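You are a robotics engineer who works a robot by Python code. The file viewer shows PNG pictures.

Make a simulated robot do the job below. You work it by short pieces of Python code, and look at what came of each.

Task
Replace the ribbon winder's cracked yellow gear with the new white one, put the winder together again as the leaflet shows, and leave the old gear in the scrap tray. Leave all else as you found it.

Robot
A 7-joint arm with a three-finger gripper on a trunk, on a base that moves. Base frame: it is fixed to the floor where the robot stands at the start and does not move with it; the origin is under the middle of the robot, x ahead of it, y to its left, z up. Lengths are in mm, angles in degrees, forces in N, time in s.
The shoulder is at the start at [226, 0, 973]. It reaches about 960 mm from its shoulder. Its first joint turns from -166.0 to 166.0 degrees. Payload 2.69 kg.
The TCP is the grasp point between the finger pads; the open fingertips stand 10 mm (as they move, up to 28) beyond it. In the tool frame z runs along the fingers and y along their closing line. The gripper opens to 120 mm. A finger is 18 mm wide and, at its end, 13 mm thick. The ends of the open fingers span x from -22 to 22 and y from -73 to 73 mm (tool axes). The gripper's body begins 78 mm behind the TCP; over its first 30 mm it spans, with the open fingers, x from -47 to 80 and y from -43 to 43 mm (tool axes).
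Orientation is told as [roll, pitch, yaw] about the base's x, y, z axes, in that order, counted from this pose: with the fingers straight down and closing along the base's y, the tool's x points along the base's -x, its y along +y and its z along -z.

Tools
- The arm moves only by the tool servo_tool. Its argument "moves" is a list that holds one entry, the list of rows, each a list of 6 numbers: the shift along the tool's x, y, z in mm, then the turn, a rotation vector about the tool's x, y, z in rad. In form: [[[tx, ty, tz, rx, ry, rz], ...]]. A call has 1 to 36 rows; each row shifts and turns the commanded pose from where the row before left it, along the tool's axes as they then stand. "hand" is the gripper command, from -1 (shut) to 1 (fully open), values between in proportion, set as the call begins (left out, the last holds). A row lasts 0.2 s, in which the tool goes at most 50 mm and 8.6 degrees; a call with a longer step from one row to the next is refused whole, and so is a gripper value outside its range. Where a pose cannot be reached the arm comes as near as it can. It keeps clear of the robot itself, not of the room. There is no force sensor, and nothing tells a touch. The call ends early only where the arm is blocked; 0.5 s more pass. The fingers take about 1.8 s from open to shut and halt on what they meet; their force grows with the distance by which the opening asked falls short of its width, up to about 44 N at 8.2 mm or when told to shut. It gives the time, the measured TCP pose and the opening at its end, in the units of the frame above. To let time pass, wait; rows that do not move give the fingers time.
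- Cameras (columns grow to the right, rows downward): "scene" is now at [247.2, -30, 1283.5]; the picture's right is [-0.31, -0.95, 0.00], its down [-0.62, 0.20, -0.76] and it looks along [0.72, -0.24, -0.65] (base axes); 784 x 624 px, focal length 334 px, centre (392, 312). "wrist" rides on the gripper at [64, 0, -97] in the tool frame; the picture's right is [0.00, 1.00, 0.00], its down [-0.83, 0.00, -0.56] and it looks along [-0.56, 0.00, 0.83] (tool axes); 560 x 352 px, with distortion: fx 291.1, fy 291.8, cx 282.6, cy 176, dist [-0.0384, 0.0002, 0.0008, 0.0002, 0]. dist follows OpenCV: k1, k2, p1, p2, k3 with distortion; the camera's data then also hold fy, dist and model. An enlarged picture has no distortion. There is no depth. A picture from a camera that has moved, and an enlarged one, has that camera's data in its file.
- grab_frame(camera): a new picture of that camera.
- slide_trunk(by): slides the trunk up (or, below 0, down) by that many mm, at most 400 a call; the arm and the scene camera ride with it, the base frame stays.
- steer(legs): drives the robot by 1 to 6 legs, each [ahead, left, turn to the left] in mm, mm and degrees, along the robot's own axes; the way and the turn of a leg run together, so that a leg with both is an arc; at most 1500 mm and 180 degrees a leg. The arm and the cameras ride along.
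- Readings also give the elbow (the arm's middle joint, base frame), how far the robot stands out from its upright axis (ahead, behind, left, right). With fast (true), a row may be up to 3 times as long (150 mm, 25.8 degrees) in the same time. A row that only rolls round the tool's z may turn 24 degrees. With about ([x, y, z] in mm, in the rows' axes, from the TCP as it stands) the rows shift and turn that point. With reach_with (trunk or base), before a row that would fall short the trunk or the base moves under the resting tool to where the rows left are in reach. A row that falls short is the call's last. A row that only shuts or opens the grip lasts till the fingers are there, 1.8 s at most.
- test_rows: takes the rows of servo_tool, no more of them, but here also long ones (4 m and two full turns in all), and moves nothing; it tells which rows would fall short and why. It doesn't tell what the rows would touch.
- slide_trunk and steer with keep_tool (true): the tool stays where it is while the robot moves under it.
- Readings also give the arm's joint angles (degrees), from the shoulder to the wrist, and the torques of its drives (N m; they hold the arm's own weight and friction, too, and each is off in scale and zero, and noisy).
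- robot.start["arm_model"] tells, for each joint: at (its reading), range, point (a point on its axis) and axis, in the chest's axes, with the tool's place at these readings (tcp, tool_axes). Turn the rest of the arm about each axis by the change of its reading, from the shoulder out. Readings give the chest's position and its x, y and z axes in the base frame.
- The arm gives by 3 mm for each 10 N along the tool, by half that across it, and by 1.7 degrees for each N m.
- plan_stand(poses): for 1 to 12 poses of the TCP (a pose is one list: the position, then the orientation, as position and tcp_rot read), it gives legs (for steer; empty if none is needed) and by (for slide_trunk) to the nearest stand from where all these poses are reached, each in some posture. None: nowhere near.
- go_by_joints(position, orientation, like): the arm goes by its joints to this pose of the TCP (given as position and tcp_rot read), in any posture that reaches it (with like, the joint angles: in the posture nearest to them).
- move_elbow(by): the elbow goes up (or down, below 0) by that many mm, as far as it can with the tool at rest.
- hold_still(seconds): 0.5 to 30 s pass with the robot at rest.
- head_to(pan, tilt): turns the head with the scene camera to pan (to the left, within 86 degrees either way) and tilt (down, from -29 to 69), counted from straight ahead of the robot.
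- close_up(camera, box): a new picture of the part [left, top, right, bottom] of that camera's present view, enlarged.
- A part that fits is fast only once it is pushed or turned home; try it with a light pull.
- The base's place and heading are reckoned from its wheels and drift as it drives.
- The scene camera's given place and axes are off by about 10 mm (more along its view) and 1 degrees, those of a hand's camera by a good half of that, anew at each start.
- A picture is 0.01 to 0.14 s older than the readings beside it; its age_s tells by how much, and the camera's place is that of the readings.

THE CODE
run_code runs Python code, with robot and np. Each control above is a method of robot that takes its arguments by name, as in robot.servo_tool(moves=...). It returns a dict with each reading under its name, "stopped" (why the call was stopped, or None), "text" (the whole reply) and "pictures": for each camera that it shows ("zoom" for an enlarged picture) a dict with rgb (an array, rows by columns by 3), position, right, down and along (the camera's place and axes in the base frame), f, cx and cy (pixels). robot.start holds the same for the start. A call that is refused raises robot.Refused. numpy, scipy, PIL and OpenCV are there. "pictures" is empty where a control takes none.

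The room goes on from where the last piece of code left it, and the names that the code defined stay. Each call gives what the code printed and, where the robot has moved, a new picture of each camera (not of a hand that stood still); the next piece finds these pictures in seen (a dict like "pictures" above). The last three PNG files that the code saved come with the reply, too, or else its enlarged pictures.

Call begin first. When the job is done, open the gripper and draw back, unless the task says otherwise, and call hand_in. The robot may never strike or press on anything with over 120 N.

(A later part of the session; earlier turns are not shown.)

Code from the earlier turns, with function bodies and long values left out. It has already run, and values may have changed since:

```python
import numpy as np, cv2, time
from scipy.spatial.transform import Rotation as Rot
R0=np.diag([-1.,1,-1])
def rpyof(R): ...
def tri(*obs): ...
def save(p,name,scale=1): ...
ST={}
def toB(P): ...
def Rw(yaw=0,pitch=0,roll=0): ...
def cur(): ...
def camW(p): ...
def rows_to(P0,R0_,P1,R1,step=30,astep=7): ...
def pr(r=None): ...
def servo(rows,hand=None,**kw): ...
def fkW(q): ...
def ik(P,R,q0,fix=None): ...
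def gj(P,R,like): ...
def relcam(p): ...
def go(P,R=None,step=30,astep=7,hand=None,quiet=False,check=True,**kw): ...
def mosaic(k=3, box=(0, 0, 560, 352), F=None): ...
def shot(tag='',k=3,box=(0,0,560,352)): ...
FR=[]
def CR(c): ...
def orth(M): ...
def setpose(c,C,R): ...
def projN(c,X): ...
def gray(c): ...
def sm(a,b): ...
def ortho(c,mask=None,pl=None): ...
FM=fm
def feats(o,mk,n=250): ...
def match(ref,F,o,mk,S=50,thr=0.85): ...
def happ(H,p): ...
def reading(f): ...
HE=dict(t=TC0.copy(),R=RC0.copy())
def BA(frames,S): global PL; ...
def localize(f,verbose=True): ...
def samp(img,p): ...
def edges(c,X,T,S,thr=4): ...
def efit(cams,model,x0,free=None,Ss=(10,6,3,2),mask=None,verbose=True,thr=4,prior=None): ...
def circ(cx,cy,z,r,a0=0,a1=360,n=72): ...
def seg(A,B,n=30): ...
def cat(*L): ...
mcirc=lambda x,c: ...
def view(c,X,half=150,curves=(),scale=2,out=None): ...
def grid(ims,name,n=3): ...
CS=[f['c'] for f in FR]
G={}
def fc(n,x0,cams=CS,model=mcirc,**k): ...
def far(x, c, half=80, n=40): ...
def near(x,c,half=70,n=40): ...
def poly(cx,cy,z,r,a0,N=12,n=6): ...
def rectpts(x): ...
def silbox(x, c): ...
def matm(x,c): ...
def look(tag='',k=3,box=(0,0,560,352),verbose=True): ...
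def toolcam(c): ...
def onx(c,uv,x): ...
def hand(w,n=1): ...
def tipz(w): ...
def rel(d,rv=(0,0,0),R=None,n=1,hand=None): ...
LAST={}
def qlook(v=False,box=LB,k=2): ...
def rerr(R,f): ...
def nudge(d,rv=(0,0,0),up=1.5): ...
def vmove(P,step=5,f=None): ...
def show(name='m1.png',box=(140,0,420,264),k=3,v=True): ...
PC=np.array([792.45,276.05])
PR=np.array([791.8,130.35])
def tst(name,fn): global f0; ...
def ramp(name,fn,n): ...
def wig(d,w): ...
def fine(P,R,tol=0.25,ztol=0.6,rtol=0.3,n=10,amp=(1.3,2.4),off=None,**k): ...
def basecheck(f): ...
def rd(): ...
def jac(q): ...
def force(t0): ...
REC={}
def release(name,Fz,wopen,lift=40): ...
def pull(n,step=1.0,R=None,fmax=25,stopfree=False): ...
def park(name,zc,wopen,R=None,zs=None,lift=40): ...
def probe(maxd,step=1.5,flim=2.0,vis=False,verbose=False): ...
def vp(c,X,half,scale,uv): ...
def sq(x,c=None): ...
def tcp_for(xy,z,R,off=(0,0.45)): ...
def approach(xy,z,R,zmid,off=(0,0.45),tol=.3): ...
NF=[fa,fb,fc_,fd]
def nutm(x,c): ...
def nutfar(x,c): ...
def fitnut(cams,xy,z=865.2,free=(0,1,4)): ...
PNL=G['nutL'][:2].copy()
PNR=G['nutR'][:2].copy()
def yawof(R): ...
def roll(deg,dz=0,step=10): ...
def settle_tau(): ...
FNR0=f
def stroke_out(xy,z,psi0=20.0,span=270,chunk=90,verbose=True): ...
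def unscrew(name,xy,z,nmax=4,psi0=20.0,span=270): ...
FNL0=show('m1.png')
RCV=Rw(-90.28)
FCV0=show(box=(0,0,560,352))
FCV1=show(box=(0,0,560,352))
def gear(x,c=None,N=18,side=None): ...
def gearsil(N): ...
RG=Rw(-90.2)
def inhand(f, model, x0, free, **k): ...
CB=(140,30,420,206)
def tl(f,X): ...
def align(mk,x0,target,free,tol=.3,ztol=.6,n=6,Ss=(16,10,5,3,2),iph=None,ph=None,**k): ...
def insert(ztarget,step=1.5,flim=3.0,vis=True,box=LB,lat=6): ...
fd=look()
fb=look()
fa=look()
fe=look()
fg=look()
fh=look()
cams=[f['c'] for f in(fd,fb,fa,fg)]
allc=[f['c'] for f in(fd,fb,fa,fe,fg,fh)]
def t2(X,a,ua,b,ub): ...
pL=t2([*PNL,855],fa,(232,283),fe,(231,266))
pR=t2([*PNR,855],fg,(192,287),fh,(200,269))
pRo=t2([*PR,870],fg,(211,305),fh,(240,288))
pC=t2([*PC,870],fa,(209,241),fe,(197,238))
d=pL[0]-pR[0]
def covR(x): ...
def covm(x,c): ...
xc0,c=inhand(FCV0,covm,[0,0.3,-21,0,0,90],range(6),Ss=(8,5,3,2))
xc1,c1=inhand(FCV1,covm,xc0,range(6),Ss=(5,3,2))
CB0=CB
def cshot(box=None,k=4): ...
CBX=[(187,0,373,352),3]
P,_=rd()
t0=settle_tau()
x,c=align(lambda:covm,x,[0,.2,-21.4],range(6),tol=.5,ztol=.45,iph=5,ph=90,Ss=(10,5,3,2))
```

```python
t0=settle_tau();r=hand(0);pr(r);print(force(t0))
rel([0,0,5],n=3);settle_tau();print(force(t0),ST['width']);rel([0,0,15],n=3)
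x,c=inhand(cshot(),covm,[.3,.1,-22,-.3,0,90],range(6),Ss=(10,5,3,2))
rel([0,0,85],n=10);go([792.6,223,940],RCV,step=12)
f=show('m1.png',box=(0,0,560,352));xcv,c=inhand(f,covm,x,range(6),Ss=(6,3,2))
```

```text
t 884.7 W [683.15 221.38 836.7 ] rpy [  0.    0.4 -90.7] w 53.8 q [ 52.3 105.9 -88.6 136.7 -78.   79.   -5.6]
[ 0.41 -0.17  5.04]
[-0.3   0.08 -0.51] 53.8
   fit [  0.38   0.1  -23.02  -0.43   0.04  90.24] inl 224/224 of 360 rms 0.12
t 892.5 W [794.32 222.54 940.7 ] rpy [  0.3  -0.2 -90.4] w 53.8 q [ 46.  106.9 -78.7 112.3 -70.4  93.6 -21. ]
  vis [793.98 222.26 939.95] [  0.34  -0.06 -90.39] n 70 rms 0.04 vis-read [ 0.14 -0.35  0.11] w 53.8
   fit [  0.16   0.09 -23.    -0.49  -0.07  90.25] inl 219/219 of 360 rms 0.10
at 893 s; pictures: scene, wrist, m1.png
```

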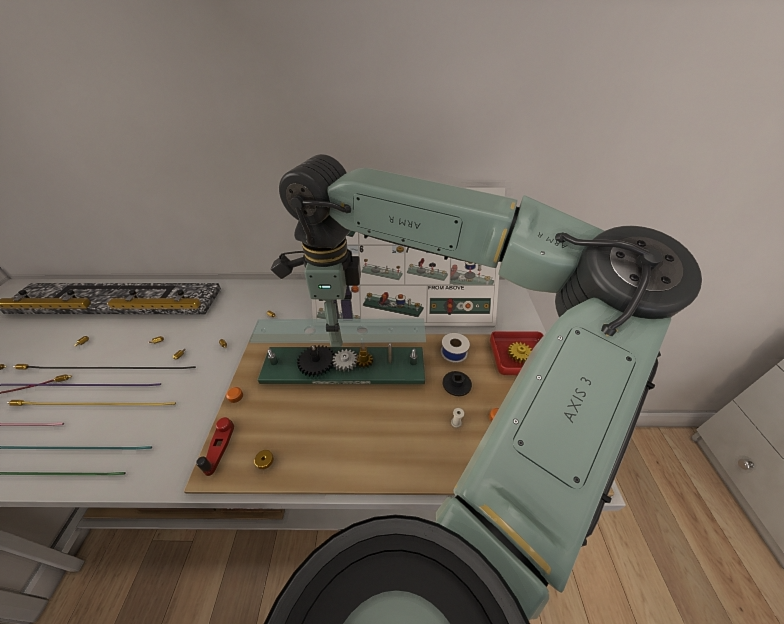

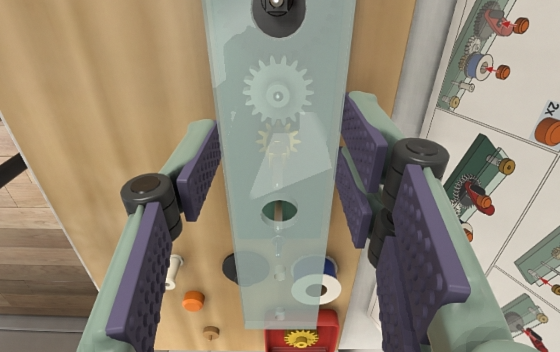

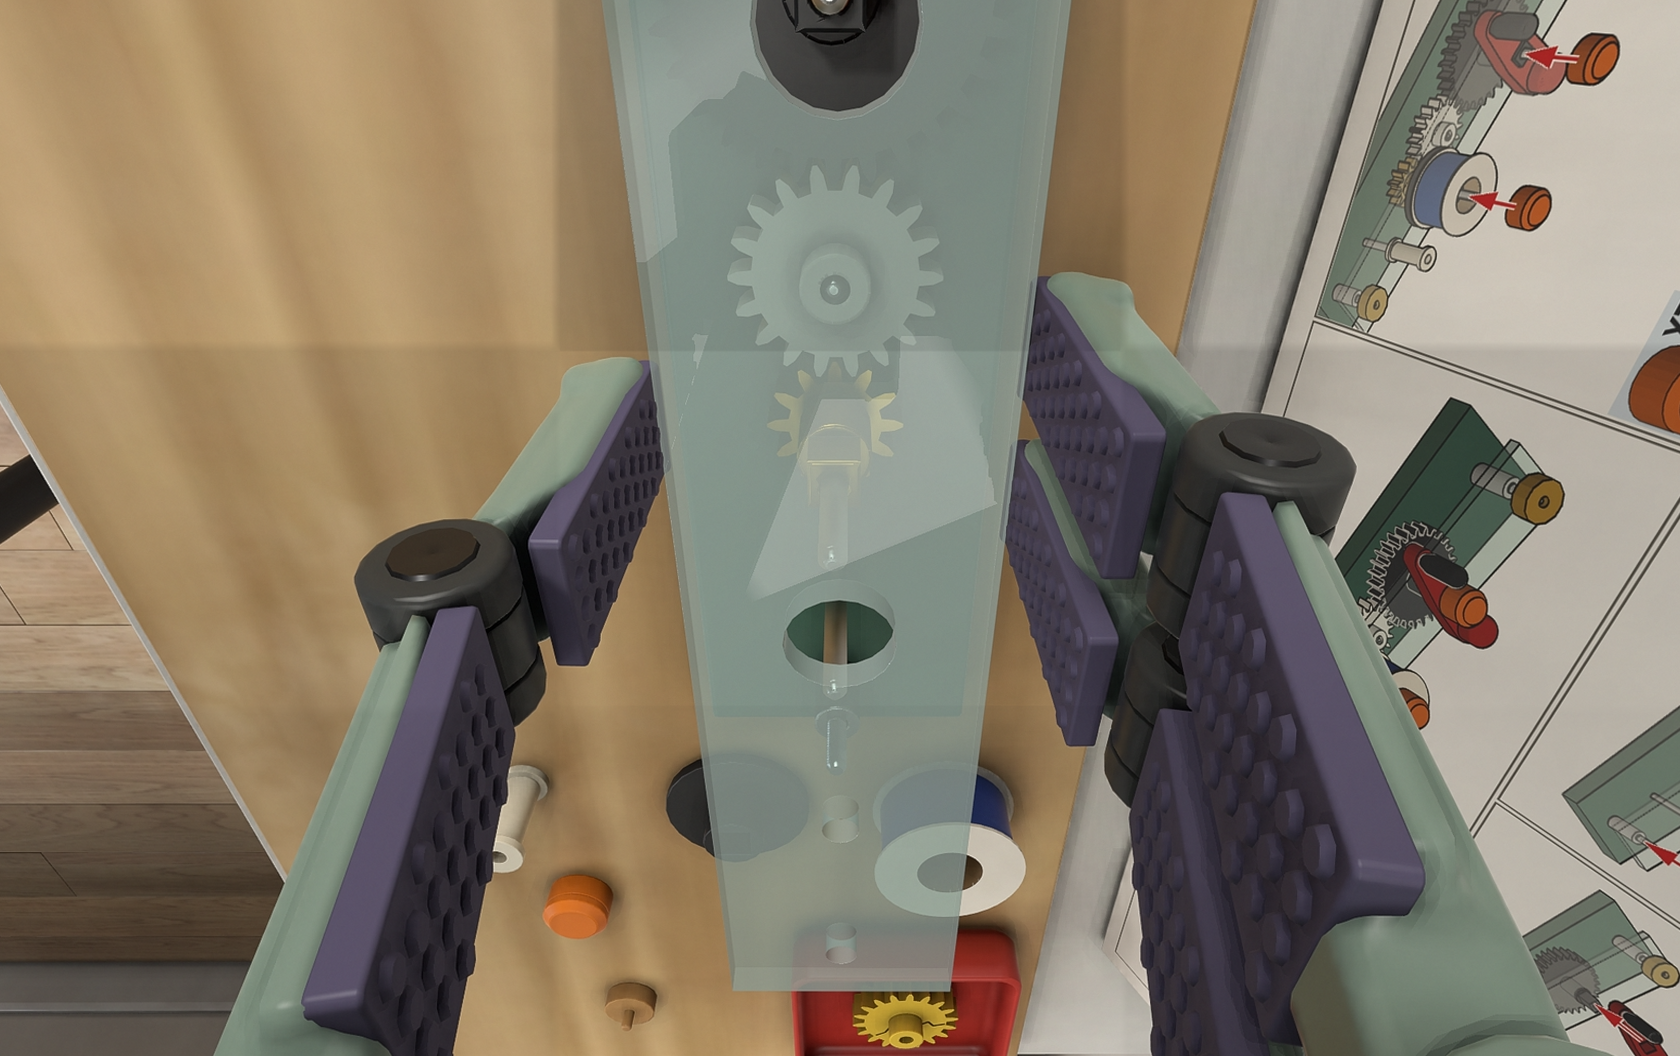

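```python
def covworld(f,x=None):
    x=xcv if x is None else x
    Rr=f['Rv']@R0@covR(x);o=f['Pv']+f['Rv']@R0@np.array(x[:3])
    return o,Rot.from_matrix(Rr).as_euler('xyz',degrees=True),[o+Rr@np.array([0,y,-5.75]) for y in(-138.75,-92.8,137.7)]
print(covworld(f))
RCT=Rot.from_euler('z',-0.2,degrees=True).as_matrix()@covR(xcv).T@R0;print(rpyof(RCT))
OFF=R0@xcv[:3];CT=np.array([792.85,223.2])
FB=(0,0,560,352);RB=(280,0,560,352)
g=fine([*CT,917],RCT,tol=.5,ztol=2,rtol=.26,off=OFF,box=RB);print(covworld(g))
t0=settle_tau();rel([0,0,-(covworld(g)[0][2]-889)],R=g['Rv'],n=7);settle_tau();print(force(t0))
g=fine([*CT,889],RCT,tol=.22,ztol=1,rtol=.26,off=OFF,box=RB);print(covworld(g))
f=show('m1.png',box=(140,0,420,352));x,c=inhand(f,covm,xcv,range(6),Ss=(6,3,2));print(covworld(f,x))
```

```text
(array([794.2 , 222.07, 916.96]), array([-0.55, -0.41, -0.15]), [array([793.88,  83.27, 912.54]), array([794.  , 129.22, 912.1 ]), array([794.61, 359.71, 909.89])])
[ -0.07   0.49 -90.45]
  fine [792.49 223.22 940.85] [ -0.17   0.44 -90.39] err [ 0.34 -0.03 -0.85] it 2 n 69 w 53.8
(array([792.51, 223.23, 917.85]), array([-0.05,  0.1 , -0.14]), [array([792.15,  84.48, 912.23]), array([792.27, 130.43, 912.19]), array([792.84, 360.93, 911.97])])
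[ 0.94  0.52 -1.43]
  fine [793.02 223.29 911.47] [ -0.2    0.45 -90.39] err [-0.18 -0.12  0.53] it 1 n 54 w 53.8
(array([793.03, 223.32, 888.47]), array([-0.04,  0.12, -0.14]), [array([792.68,  84.56, 882.81]), array([792.79, 130.51, 882.78]), array([793.36, 361.01, 882.63])])
  vis [793.01 223.28 911.38] [ -0.18   0.45 -90.39] n 54 rms 0.04 vis-read [-0.83 -0.53 -0.4 ] w 53.8
   fit [  0.2    0.1  -22.96  -0.46  -0.03  90.23] inl 223/224 of 360 rms 0.11
(array([793.04, 223.26, 888.42]), array([-0.01,  0.15, -0.16]), [array([792.64,  84.51, 882.69]), array([792.77, 130.46, 882.69]), array([793.41, 360.96, 882.65])])
at 901 s; pictures: scene, wrist, m1.png
```

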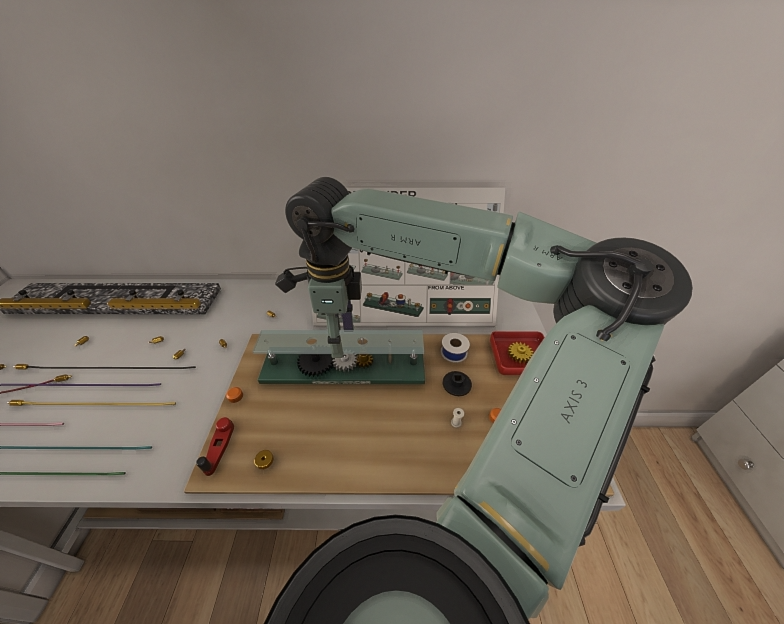

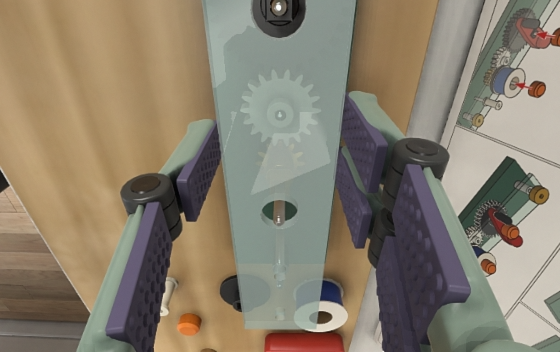

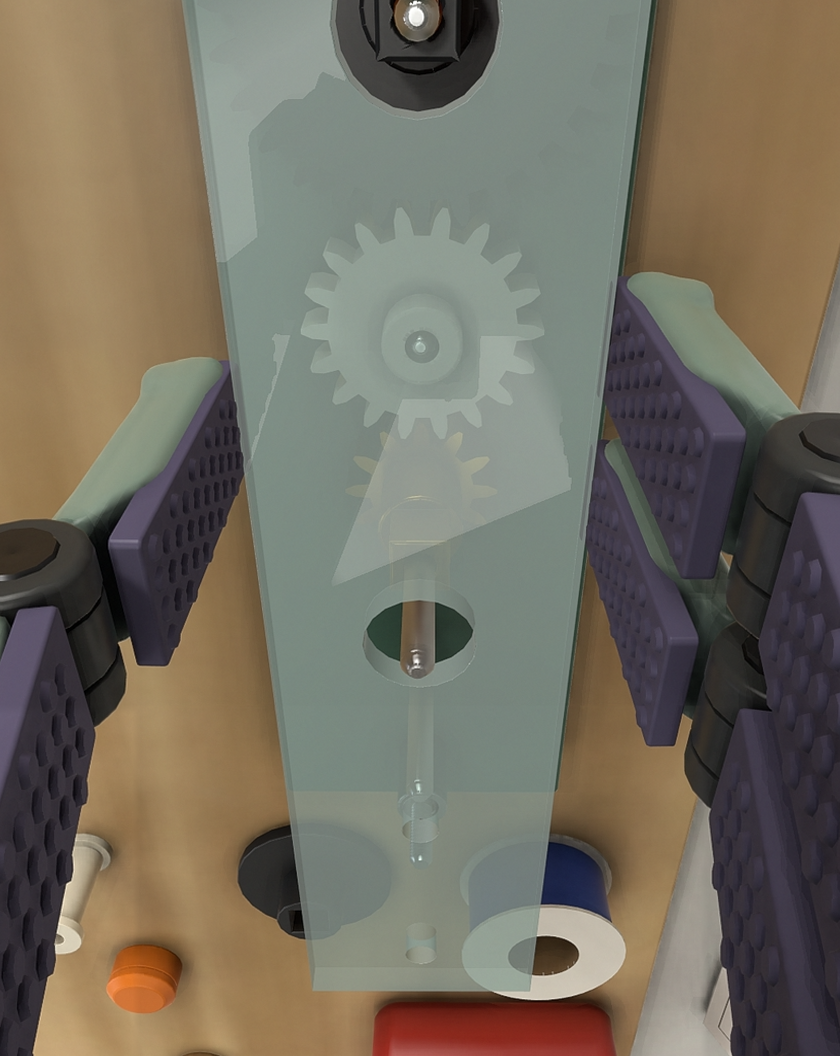

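```python
t0=settle_tau();zc=f['Pv'][2];R_=f['Rv'];x=xcv.copy()
while zc>873.2:
    rel([0,0,-2],R=R_);zc-=2
    g=look(k=2,box=(140,0,560,352),verbose=False);FR.pop();F=force(t0);x,c=inhand(g,covm,x,range(6),Ss=(5,3,2),verbose=False);o,e,h=covworld(g,x)
    print('cmd %.1f'%zc,'tcp %.2f'%g['Pv'][2],'cover',o,e,'inhand tilt %.2f z %.2f'%(x[3],x[2]),'F',F.round(1))
    if F[2]>2.5 or np.abs(F[:2]).max()>5 or abs(x[3]-xcv[3])>0.5: break
f=show('m1.png',box=(140,0,420,352))
```

```text
cmd 909.4 tcp 909.81 cover [792.55 223.45 886.9 ] [-0.03  0.21 -0.15] inhand tilt -0.49 z -22.91 F [ 0.2  0.  -0.3]
cmd 907.4 tcp 907.90 cover [792.6  223.48 884.98] [-0.02  0.3  -0.13] inhand tilt -0.50 z -22.92 F [-0.3  0.1 -0.3]
cmd 905.4 tcp 905.84 cover [792.73 223.58 882.91] [-0.06  0.33 -0.14] inhand tilt -0.52 z -22.93 F [-0.   0.4 -0.5]
cmd 903.4 tcp 903.93 cover [791.88 223.65 881.03] [-0.09  0.31 -0.13] inhand tilt -0.54 z -22.90 F [-0.2  0.2  0.2]
cmd 901.4 tcp 901.91 cover [791.97 223.16 878.97] [-0.    0.26 -0.14] inhand tilt -0.46 z -22.94 F [ 0.4  0.3 -0.6]
cmd 899.4 tcp 900.03 cover [792.13 223.34 877.04] [-0.06  0.29 -0.16] inhand tilt -0.52 z -22.99 F [ 0.1  0.3 -0.7]
cmd 897.4 tcp 897.68 cover [792.27 223.33 874.8 ] [ 0.    0.26 -0.15] inhand tilt -0.45 z -22.89 F [ 0.6  0.1 -0.3]
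cmd 895.4 tcp 895.59 cover [792.33 223.49 872.68] [-0.05  0.23 -0.16] inhand tilt -0.49 z -22.92 F [ 0.2  0.2 -0.7]
cmd 893.4 tcp 893.65 cover [792.46 223.52 870.73] [-0.05  0.29 -0.16] inhand tilt -0.49 z -22.92 F [ 0.5  0.4 -1. ]
cmd 891.4 tcp 891.76 cover [792.54 223.52 868.84] [-0.03  0.25 -0.15] inhand tilt -0.49 z -22.91 F [ 0.2  0.5 -0.6]
cmd 889.4 tcp 889.77 cover [792.66 223.53 866.85] [-0.05  0.23 -0.17] inhand tilt -0.49 z -22.91 F [ 0.5 -0.2 -0.1]
cmd 887.4 tcp 887.61 cover [792.31 223.59 864.7 ] [-0.04  0.32 -0.17] inhand tilt -0.48 z -22.92 F [ 0.6  0.4 -1. ]
cmd 885.4 tcp 886.23 cover [792.32 223.59 863.32] [-0.03  0.32 -0.16] inhand tilt -0.48 z -22.91 F [ 0.8  0.2 -0.7]
cmd 883.4 tcp 883.67 cover [792.35 223.58 860.76] [-0.04  0.24 -0.16] inhand tilt -0.48 z -22.91 F [ 1.   0.3 -0.9]
cmd 881.4 tcp 881.77 cover [792.   223.59 858.86] [-0.02  0.26 -0.16] inhand tilt -0.48 z -22.91 F [ 0.8  0.2 -0.2]
cmd 879.4 tcp 879.92 cover [792.13 223.62 857.  ] [-0.02  0.26 -0.16] inhand tilt -0.48 z -22.91 F [ 1.1  0.4 -1.5]
cmd 877.4 tcp 877.56 cover [792.18 223.64 854.65] [-0.03  0.31 -0.17] inhand tilt -0.47 z -22.91 F [ 0.8  0.2 -1.1]
cmd 875.4 tcp 876.16 cover [792.17 223.58 853.25] [-0.    0.29 -0.15] inhand tilt -0.47 z -22.90 F [ 0.9  0.4 -1.1]
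cmd 873.4 tcp 874.63 cover [792.29 223.56 851.73] [-0.01  0.22 -0.19] inhand tilt -0.46 z -22.90 F [1.4 0.1 1.3]
cmd 871.4 tcp 874.54 cover [792.28 223.56 851.64] [-0.02  0.15 -0.18] inhand tilt -0.46 z -22.90 F [1.4 0.1 4.9]
  vis [792.2  223.56 874.6 ] [ -0.05   0.44 -90.41] n 27 rms 0.03 vis-read [-0.82  0.38  0.19] w 53.8
at 923 s; pictures: scene, wrist, m1.png
```

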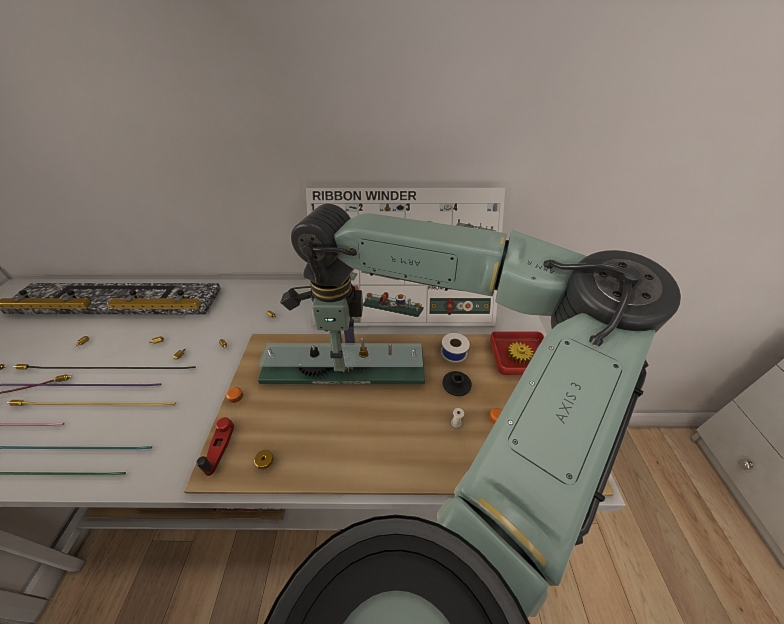

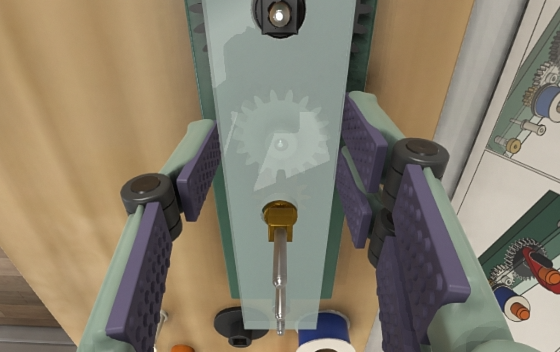

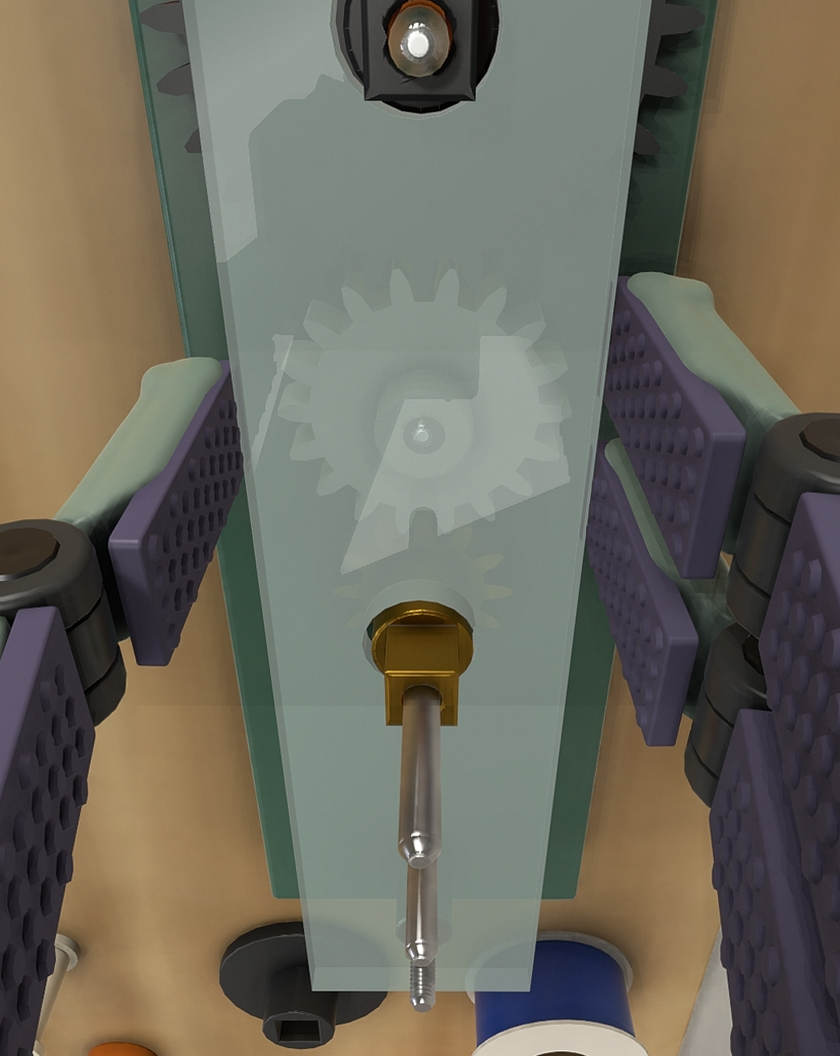

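```python
def covlook():
    global x
    g=look(k=3,box=(140,0,560,352),verbose=False);FR.pop();x,c=inhand(g,covm,x,range(6),Ss=(5,3,2),verbose=False);o,e,h=covworld(g,x);print(o,e,force(t0).round(1));return g,o
rel([0,0,4.5],R=R_,n=2);g,o=covlook()
for i in range(4):
    e=np.array([*(CT-o[:2]),0]);e[np.abs(e)<.3]=0
    if not e.any(): break
    servo([list(map(float,R_.T@(e+[0,0,2.5])))+[0.,0,0],list(map(float,R_.T@[0,0,-2.5]))+[0.,0,0]]);g,o=covlook()
```

```text
[792.2  223.47 853.41] [-0.02  0.15 -0.18] [ 1.   0.3 -0.8]
[792.82 223.41 853.22] [-0.01  0.15 -0.19] [ 1.2  0.3 -1.2]
at 925 s; pictures: scene, wrist, 3080_zoom.png, 3081_zoom.png, 3082_zoom.png
```

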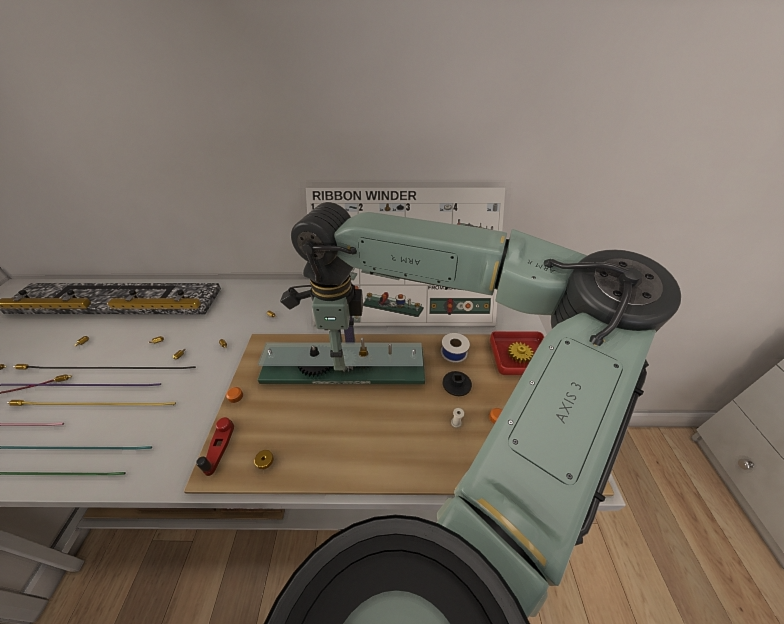

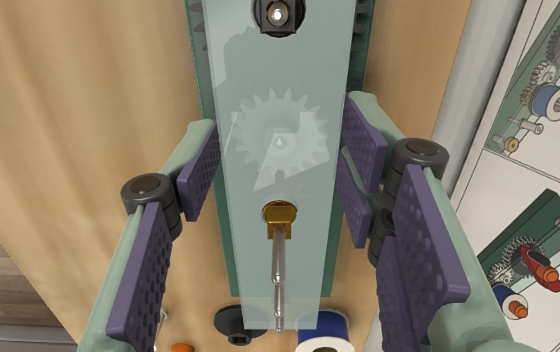

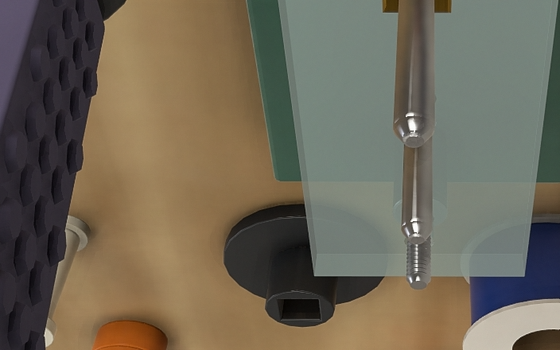

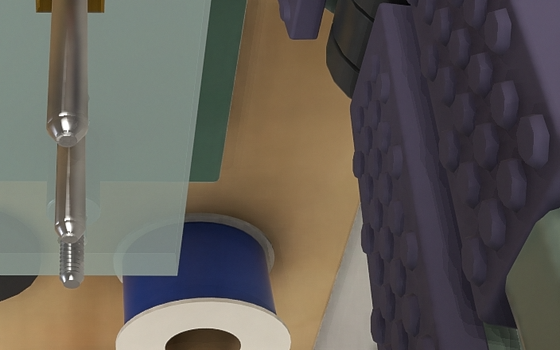

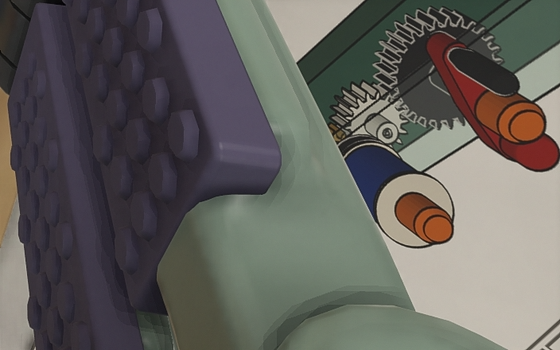

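```python
rel([0,0,-2.2],R=R_);g,o=covlook()
hand(58);hand(70);rel([0,0,70],R=R_,n=9)
go([790,200,945],Rw(-45),quiet=True);go([780,130,935],Rw(0),quiet=True,hand=1);fa=look()
print('cover',efit([fa['c']],silbox,[*CT,851.44,26.93,154.68,-.2,845.69],free=[0,1,5],Ss=(5,3,2),mask=FM,verbose=False))
CBX=[CB0,4]
def goparked(name,dz,w):
    P=REC[name]['P'];R=Rw(yawof(REC[name]['R']));Pc,_=cur()
    go([P[0],P[1],max(Pc[2],930)],R,quiet=True,hand=w/60-1);go([P[0],P[1],P[2]+dz],R,step=15)
def nutph(f,x0):
    c=setpose(f['cam'],R0@HE['t'],R0@HE['R']);best=None
    for a0 in range(0,30,3):
        x=np.array([*x0[:3],13.95,a0]);X,T=nutfar(x,c);q,nn,ok=edges(c,X,T,10);e=((projN(c,X)-q)*nn).sum(1)
        A_=np.c_[nn,np.ones(len(e))][ok];r=e[ok]-A_@np.linalg.lstsq(A_,e[ok],rcond=None)[0];sc=np.mean(np.minimum(np.abs(r),2))
        if best is None or sc<best[0]: best=(sc,x)
    return best[1]
def nutall(x,c):
    a=nutfar(x,c);X,T=poly(x[0],x[1],x[2]-8.55,x[3],x[4]);k0=int(np.round((180-x[4])/30))-2;idx=(np.arange(24)+k0*6)%72
    return cat(a,(X[idx],T[idx]))
for nm in('nutR','nutL'):
    fr=REC[nm]['f'];x=nutph(fr,[0,.5,-17]);x,c=inhand(fr,nutall,x,[0,1,2,4],Ss=(10,6,3,2));REC[nm]['x']=x
view(c,x[:3],150,[nutall(x,c)],scale=2,out='m1.png')
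goparked('nutR',22,40)
```

```text
[792.94 223.38 851.6 ] [-0.01  0.13 -0.18] [1.4 0.2 0.3]
  vis [778.88 130.89 934.59] [-0.12 -0.5  -0.12] n 159 rms 0.04 vis-read [-0.13  0.15  0.4 ] w 120.1
cover [793.02 223.28 851.44  26.93 154.68  -0.18 845.69]
   fit [ -0.06   1.09 -16.12  13.95  15.  ] inl 24/24 of 60 rms 0.44
   fit [ -0.27   0.03 -15.36  13.95   9.31] inl 55/55 of 60 rms 0.26
t 937.5 W [613.82 -44.57 860.  ] rpy [-0.3  0.1  0.1] w 39.1 q [ 105.6   95.   -79.3  141.6  -78.6   93.  -143.1]
at 937 s; pictures: scene, wrist, m1.png
```

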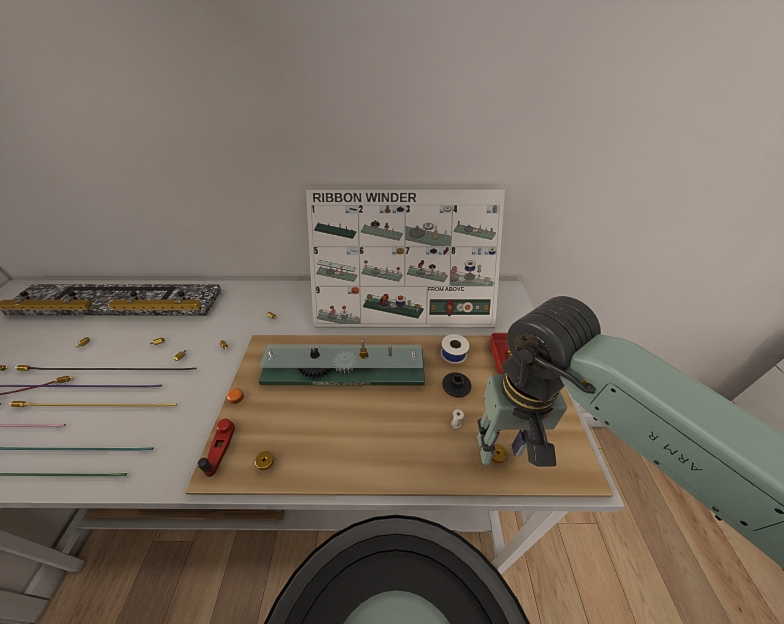

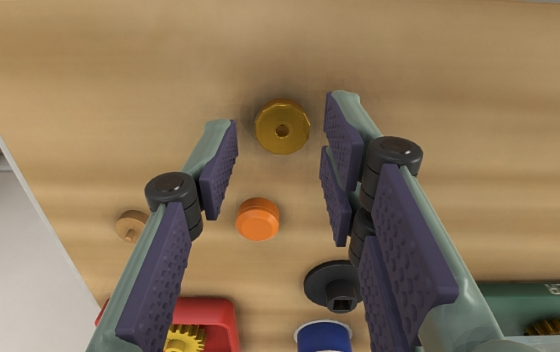

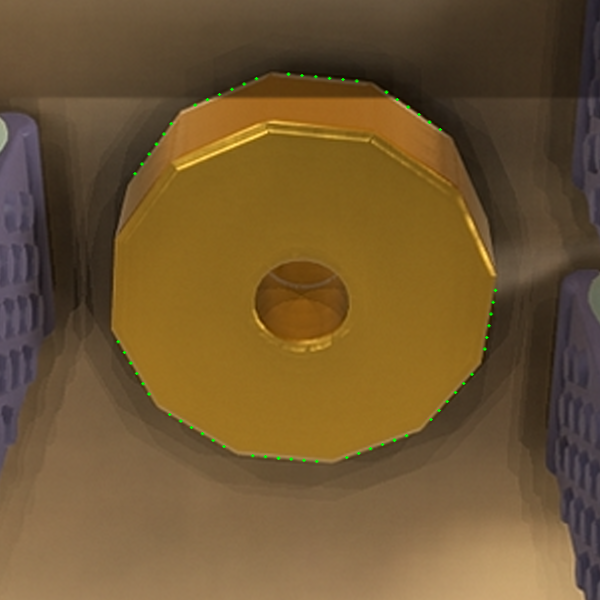

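```python
def nutsil(x,c,th=None):
    d=np.array(x[:2])-c['position'][:2];a=np.degrees(np.arctan2(d[1],d[0]))
    if 'k0' not in c or c.get('kx') is not nutsil.tok: c['k0']=int(np.round((a-x[4])/30));c['kx']=nutsil.tok
    k=c['k0'];X,T=poly(*x[:5]);i1=(np.arange(24)+(k-2)*6)%72
    X2,T2=poly(x[0],x[1],x[2]-x[5],x[3],x[4]);i2=(np.arange(24)+(k+4)*6)%72
    X3,T3=poly(x[0],x[1],x[2]-x[6],x[3],x[4]);i3=np.r_[(np.arange(6)+(k+2)*6)%72,(np.arange(6)+(k-3)*6)%72]
    return cat((X[i1],T[i1]),(X2[i2],T2[i2]),(X3[i3],T3[i3]),circ(x[0],x[1],x[2]+x[8],x[7],n=24))
def nutmk():
    nutsil.tok=object();return nutsil
xa=efit([NF[3]['c'],CS[2],CS[10],CS[0],CS[13],CS[5]],nutmk(),[*G['nutR'][:5],8.6,0,3.3,0],free=[0,1,2,3,4,5,7],Ss=(4,3,2))
NUT=xa.copy()
def nut0(x,y,z,ph): return np.r_[x,y,z,NUT[3],ph,NUT[5:]]
for nm,fr,ph in(('R',FNR0,15),('L',FNL0,9),('Rp',REC['nutR']['f'],15),('Lp',REC['nutL']['f'],9)):
    print(nm,end='');x,c=inhand(fr,nutmk(),nut0(0,.5,-16.5,ph),[0,1,2,4],Ss=(10,6,3,2))
P,_=rd();x,c=align(nutmk,nut0(0,1,-16.8-(P[2]-838.4),15),[0,.5,-38],[0,1,2,4],tol=.6,ztol=3,iph=4,ph=15)
rel([0,0,x[2]+16.8],n=4);x[2]=-16.8
x,c=align(nutmk,x,[-.1,.5,-16.8],[0,1,2,4],iph=4,ph=15,Ss=(10,5,3,2));print(rd()[0])
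view(c,x[:3],200,[nutsil(x,c)],scale=1.5,out='m1.png')
```

```text
fit [791.69  84.41 865.24  13.95   5.53   8.62   0.     3.29   0.  ] inl 461/466 of 504 rms 0.24
R   fit [ -0.09   1.04 -16.44  13.95  13.14   8.62   0.     3.29   0.  ] inl 72/73 of 84 rms 0.26
L   fit [  0.06   0.16 -16.91  13.95   9.29   8.62   0.     3.29   0.  ] inl 80/81 of 84 rms 0.24
Rp   fit [ -0.36   1.27 -15.08  13.95  13.21   8.62   0.     3.29   0.  ] inl 70/73 of 84 rms 0.22
Lp   fit [ -0.22  -0.   -15.43  13.95   9.45   8.62   0.     3.29   0.  ] inl 73/74 of 84 rms 0.27
   fit [  0.58   1.31 -37.36  13.95  12.97   8.62   0.     3.29   0.  ] inl 71/73 of 84 rms 0.34
  aligned [  0.39   0.14 -37.52  13.95  15.06   8.62   0.     3.29   0.  ] it 3
   fit [ -0.06   0.26 -16.52  13.95  15.08   8.62   0.     3.29   0.  ] inl 65/67 of 84 rms 0.28
  aligned [ -0.06   0.26 -16.52  13.95  15.08   8.62   0.     3.29   0.  ] it 0
[614.16 -43.71 838.6 ]
at 944 s; pictures: scene, wrist, m1.png
```

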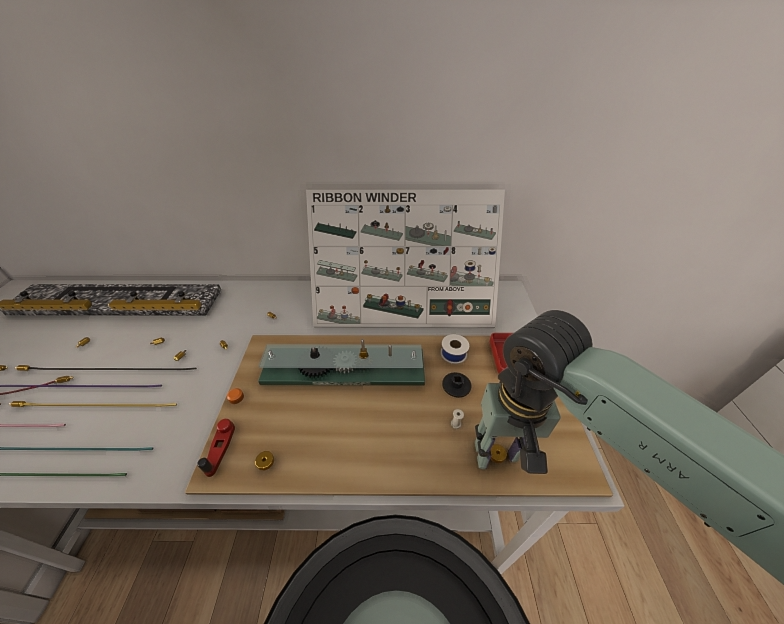

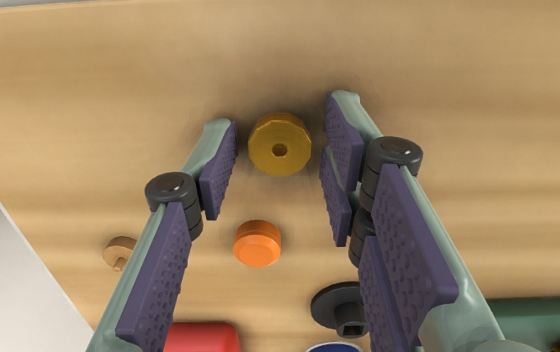

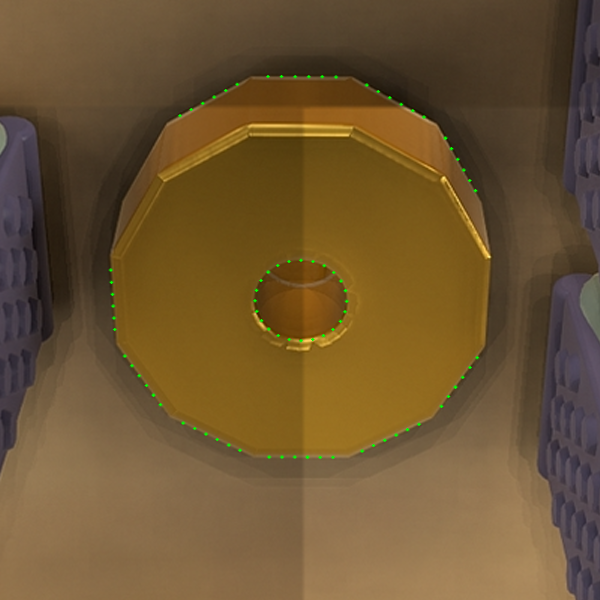

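```python
PNR=np.array([792.42,84.46]);PNL=np.array([793.36,360.87])
def nut_to_post(xy,psi):
    r=hand(0);pr(r);rel([0,0,8],n=3);rel([0,0,92],n=8)
    R=Rw(psi);go([xy[0],xy[1],935],R,step=25)
    f=look();LAST['f']=f;x,c=inhand(f,nutmk(),nut0(0,.5,-16.6,15),[0,1,2,4],Ss=(10,6,3,2))
    off=R0@np.array([x[0],x[1],x[2]-13.85])
    vmove(tcp_for(xy,900,R,off),step=8);f=fine([*xy,868],R,tol=.2,ztol=1,off=off,box=(0,88,560,352))
    return x,off,f
xn,off,f=nut_to_post(PNR,20)
f=show('m1.png')
```

```text
t 944.9 W [613.51 -43.51 838.1 ] rpy [-0.1  0.1 -1.9] w 26.7 q [ 105.5   93.8  -83.   142.2  -82.1   91.4 -141. ]
t 950.3 W [791.79  84.49 935.9 ] rpy [-0.2  0.5 19.7] w 26.7 q [  64.8  105.6  -78.2  114.2  -70.8   94.4 -148. ]
  vis [793.1   84.86 935.76] [-0.1   0.35 19.66] n 124 rms 0.09 vis-read [ 0.61  0.06 -0.06] w 26.7
   fit [  0.24   1.04 -16.98  13.95  14.59   8.62   0.     3.29   0.  ] inl 75/76 of 84 rms 0.27
  fine [792.56  83.48 899.16] [-0.11  0.34 20.14] err [ 0.14  0.05 -0.33] it 1 n 85 w 26.7
  vis [792.58  83.5  899.2 ] [-0.1   0.35 20.13] n 85 rms 0.04 vis-read [0.06 0.07 0.3 ] w 26.7
at 954 s; pictures: scene, wrist, m1.png
```

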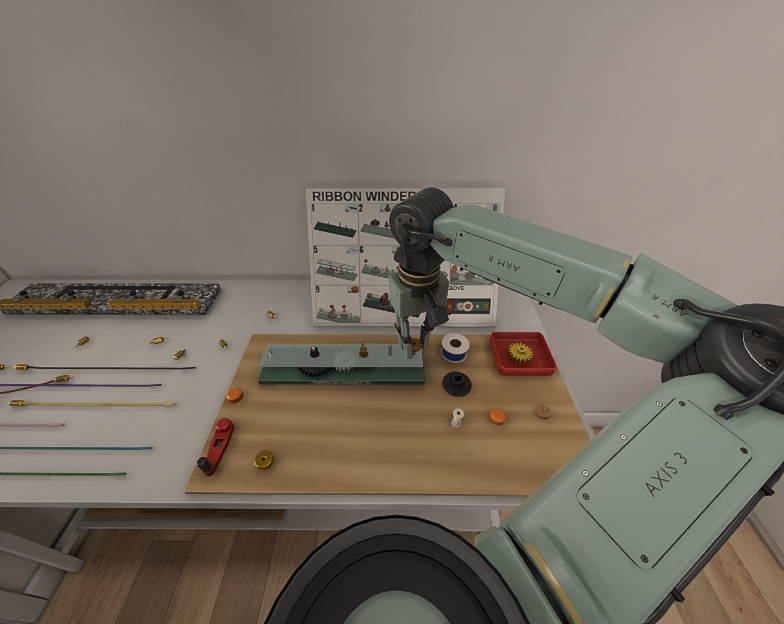

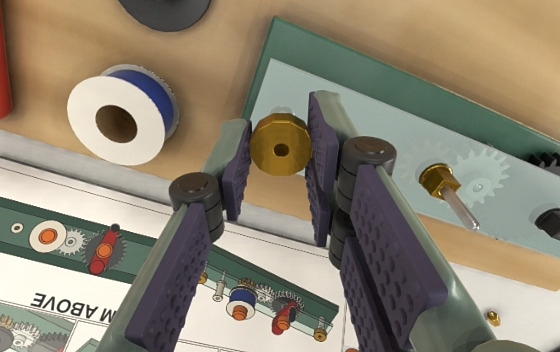

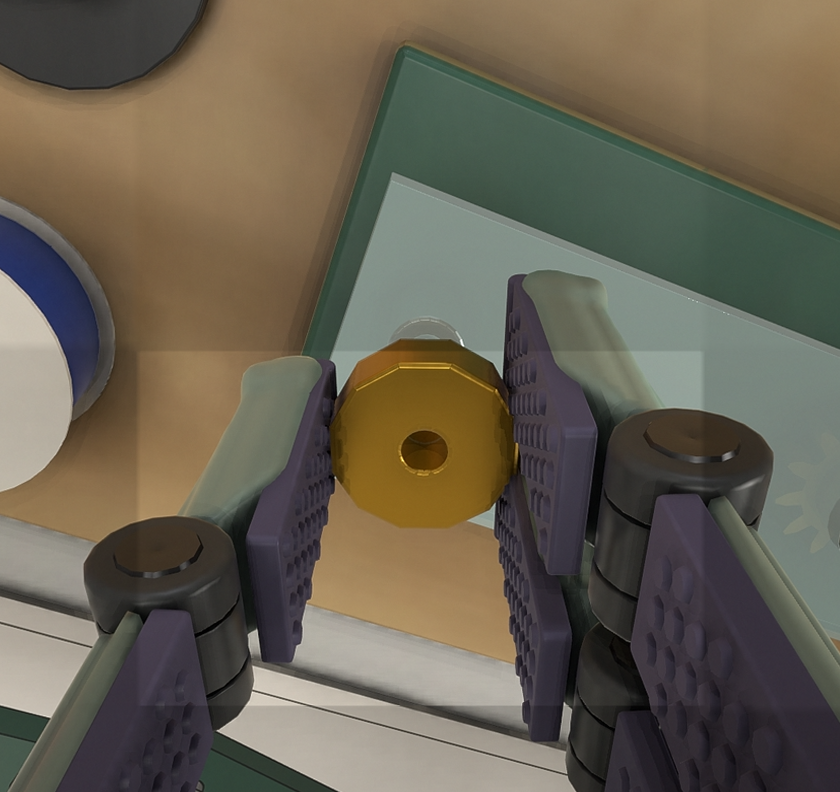

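```python
tfree=settle_tau()
P,F=insert(880,step=1.5,flim=2.5)
f=show('m1.png');print('nut top',f['Pv'][2]+xn[2])
```

```text
cmd 897.7 z 897.99 dxy [0.   0.02] F [-0.1 -0.1 -0.2]
   cmd 896.2 z 896.87 dxy [0.01 0.03] F [ 0.   0.1 -0.5]
   cmd 894.7 z 895.25 dxy [ 0.09 -0.01] F [ 0.3  0.1 -0.4]
   cmd 893.2 z 894.07 dxy [ 0.09 -0.02] F [ 0.4  0.  -0.2]
   cmd 891.7 z 891.81 dxy [ 0.07 -0.02] F [ 0.4  0.2 -0.3]
   cmd 890.2 z 890.21 dxy [ 0.16 -0.09] F [ 0.7  0.1 -0.7]
   cmd 888.7 z 889.13 dxy [ 0.18 -0.07] F [ 0.2  0.3 -0.3]
   cmd 887.2 z 887.50 dxy [ 0.24 -0.12] F [ 0.2 -0.2 -0.4]
   cmd 885.7 z 886.41 dxy [ 0.09 -0.01] F [-0.4  0.3 -0.5]
   cmd 884.2 z 886.41 dxy [ 0.06 -0.04] F [ 0.1 -0.3  4.6]
  vis [792.62  83.47 886.4 ] [-0.12  0.34 20.11] n 74 rms 0.04 vis-read [-0.3  -0.51  0.36] w 26.7
nut top 869.4223083472111
at 965 s; pictures: scene, wrist, m1.png
```

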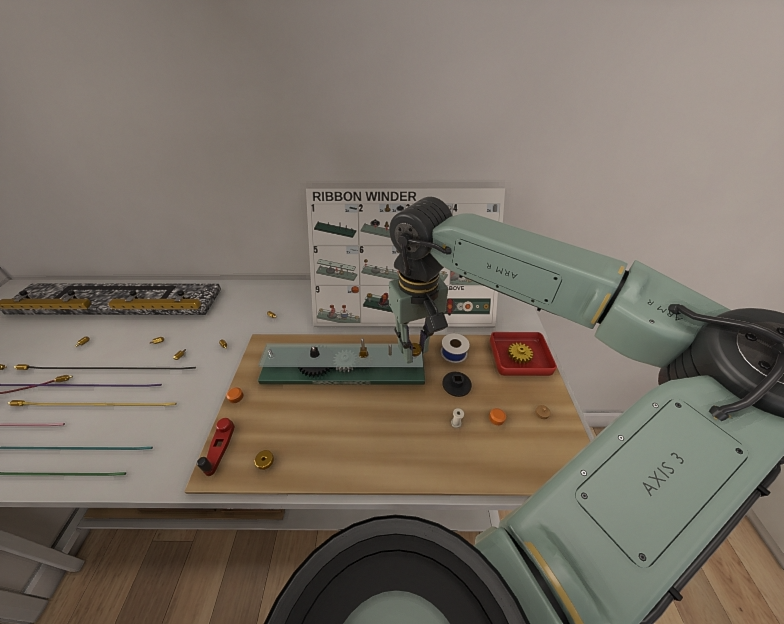

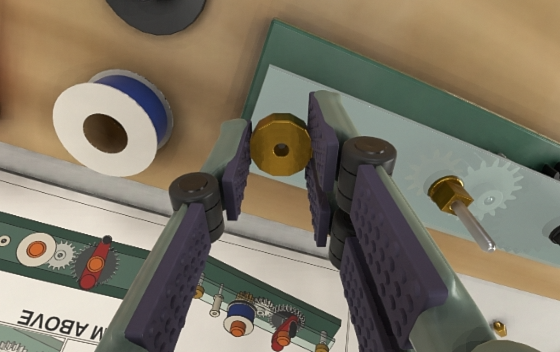

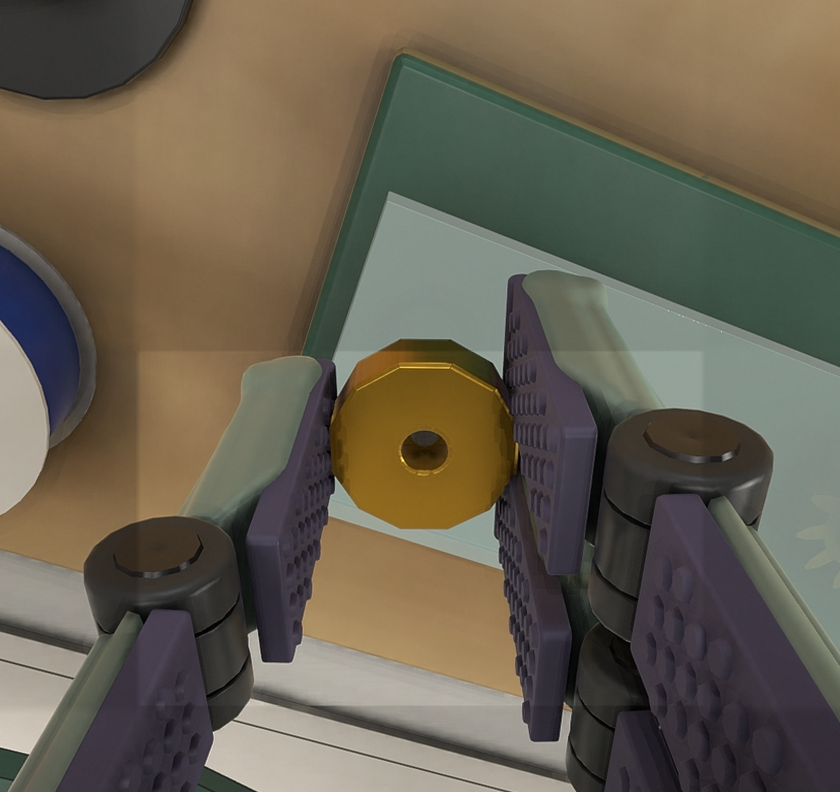

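```python
def rolla(deg,dz,about,step=10):
    n=int(np.ceil(abs(deg)/step));return servo([[0.,0.,-dz/n,0.,0.,float(-np.radians(deg)/n)]]*n,about=list(map(float,about)))
ab=[off[0]-.1,off[1]-.4,0]
for k in range(6):
    r=rolla(-45,0,ab,step=7.5);g=qlook(box=(0,88,560,352));print(g['Pv'],rpyof(g['Rv']),g['n'],'F',force(tfree).round(1),'tau7',round(ST['joint torques'][6]-tfree[6],2),r.get('stopped'))
    if np.abs(force(tfree)).max()>12 or abs(ST['joint torques'][6]-tfree[6])>.3: break
t1=settle_tau();z0=g['Pv'][2]
rel([0,0,3.5]);g=qlook(box=(0,88,560,352));print('pull moved',g['Pv'][2]-z0,force(t1),force(tfree),g['n'])
f=show('m1.png')
```

```text
[791.89  83.66 886.38] [ -0.15   0.41 -24.54] 49 F [-1.  -0.2  5.5] tau7 0.02 None
[791.4   84.35 885.96] [ -0.13   0.18 -69.43] 24 F [-2.5 -0.5  6.2] tau7 0.01 None
[791.2   85.2  885.16] [  -0.15   -0.02 -114.64] 0 F [-1.4 -0.   4.5] tau7 0.04 None
[791.22  85.   886.13] [  -0.09    0.04 -160.04] 0 F [-0.8  0.3  4.4] tau7 0.0 None
[792.7   84.87 885.97] [ -0.16  -0.12 155.34] 0 F [-0.1 -0.   4.4] tau7 0.03 None
[793.42  84.48 885.58] [ -0.12  -0.11 110.05] 33 F [ 2.3 -0.4  4.3] tau7 0.03 None
pull moved -0.10320208258792718 [-3.9   0.25 -7.91] [-0.99  0.17 -3.6 ] 33
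  vis [793.53  84.6  885.45] [ -0.04  -0.13 110.3 ] n 33 rms 0.03 vis-read [ 0.29 -0.74  0.01] w 26.7
at 979 s; pictures: scene, wrist, m1.png
```

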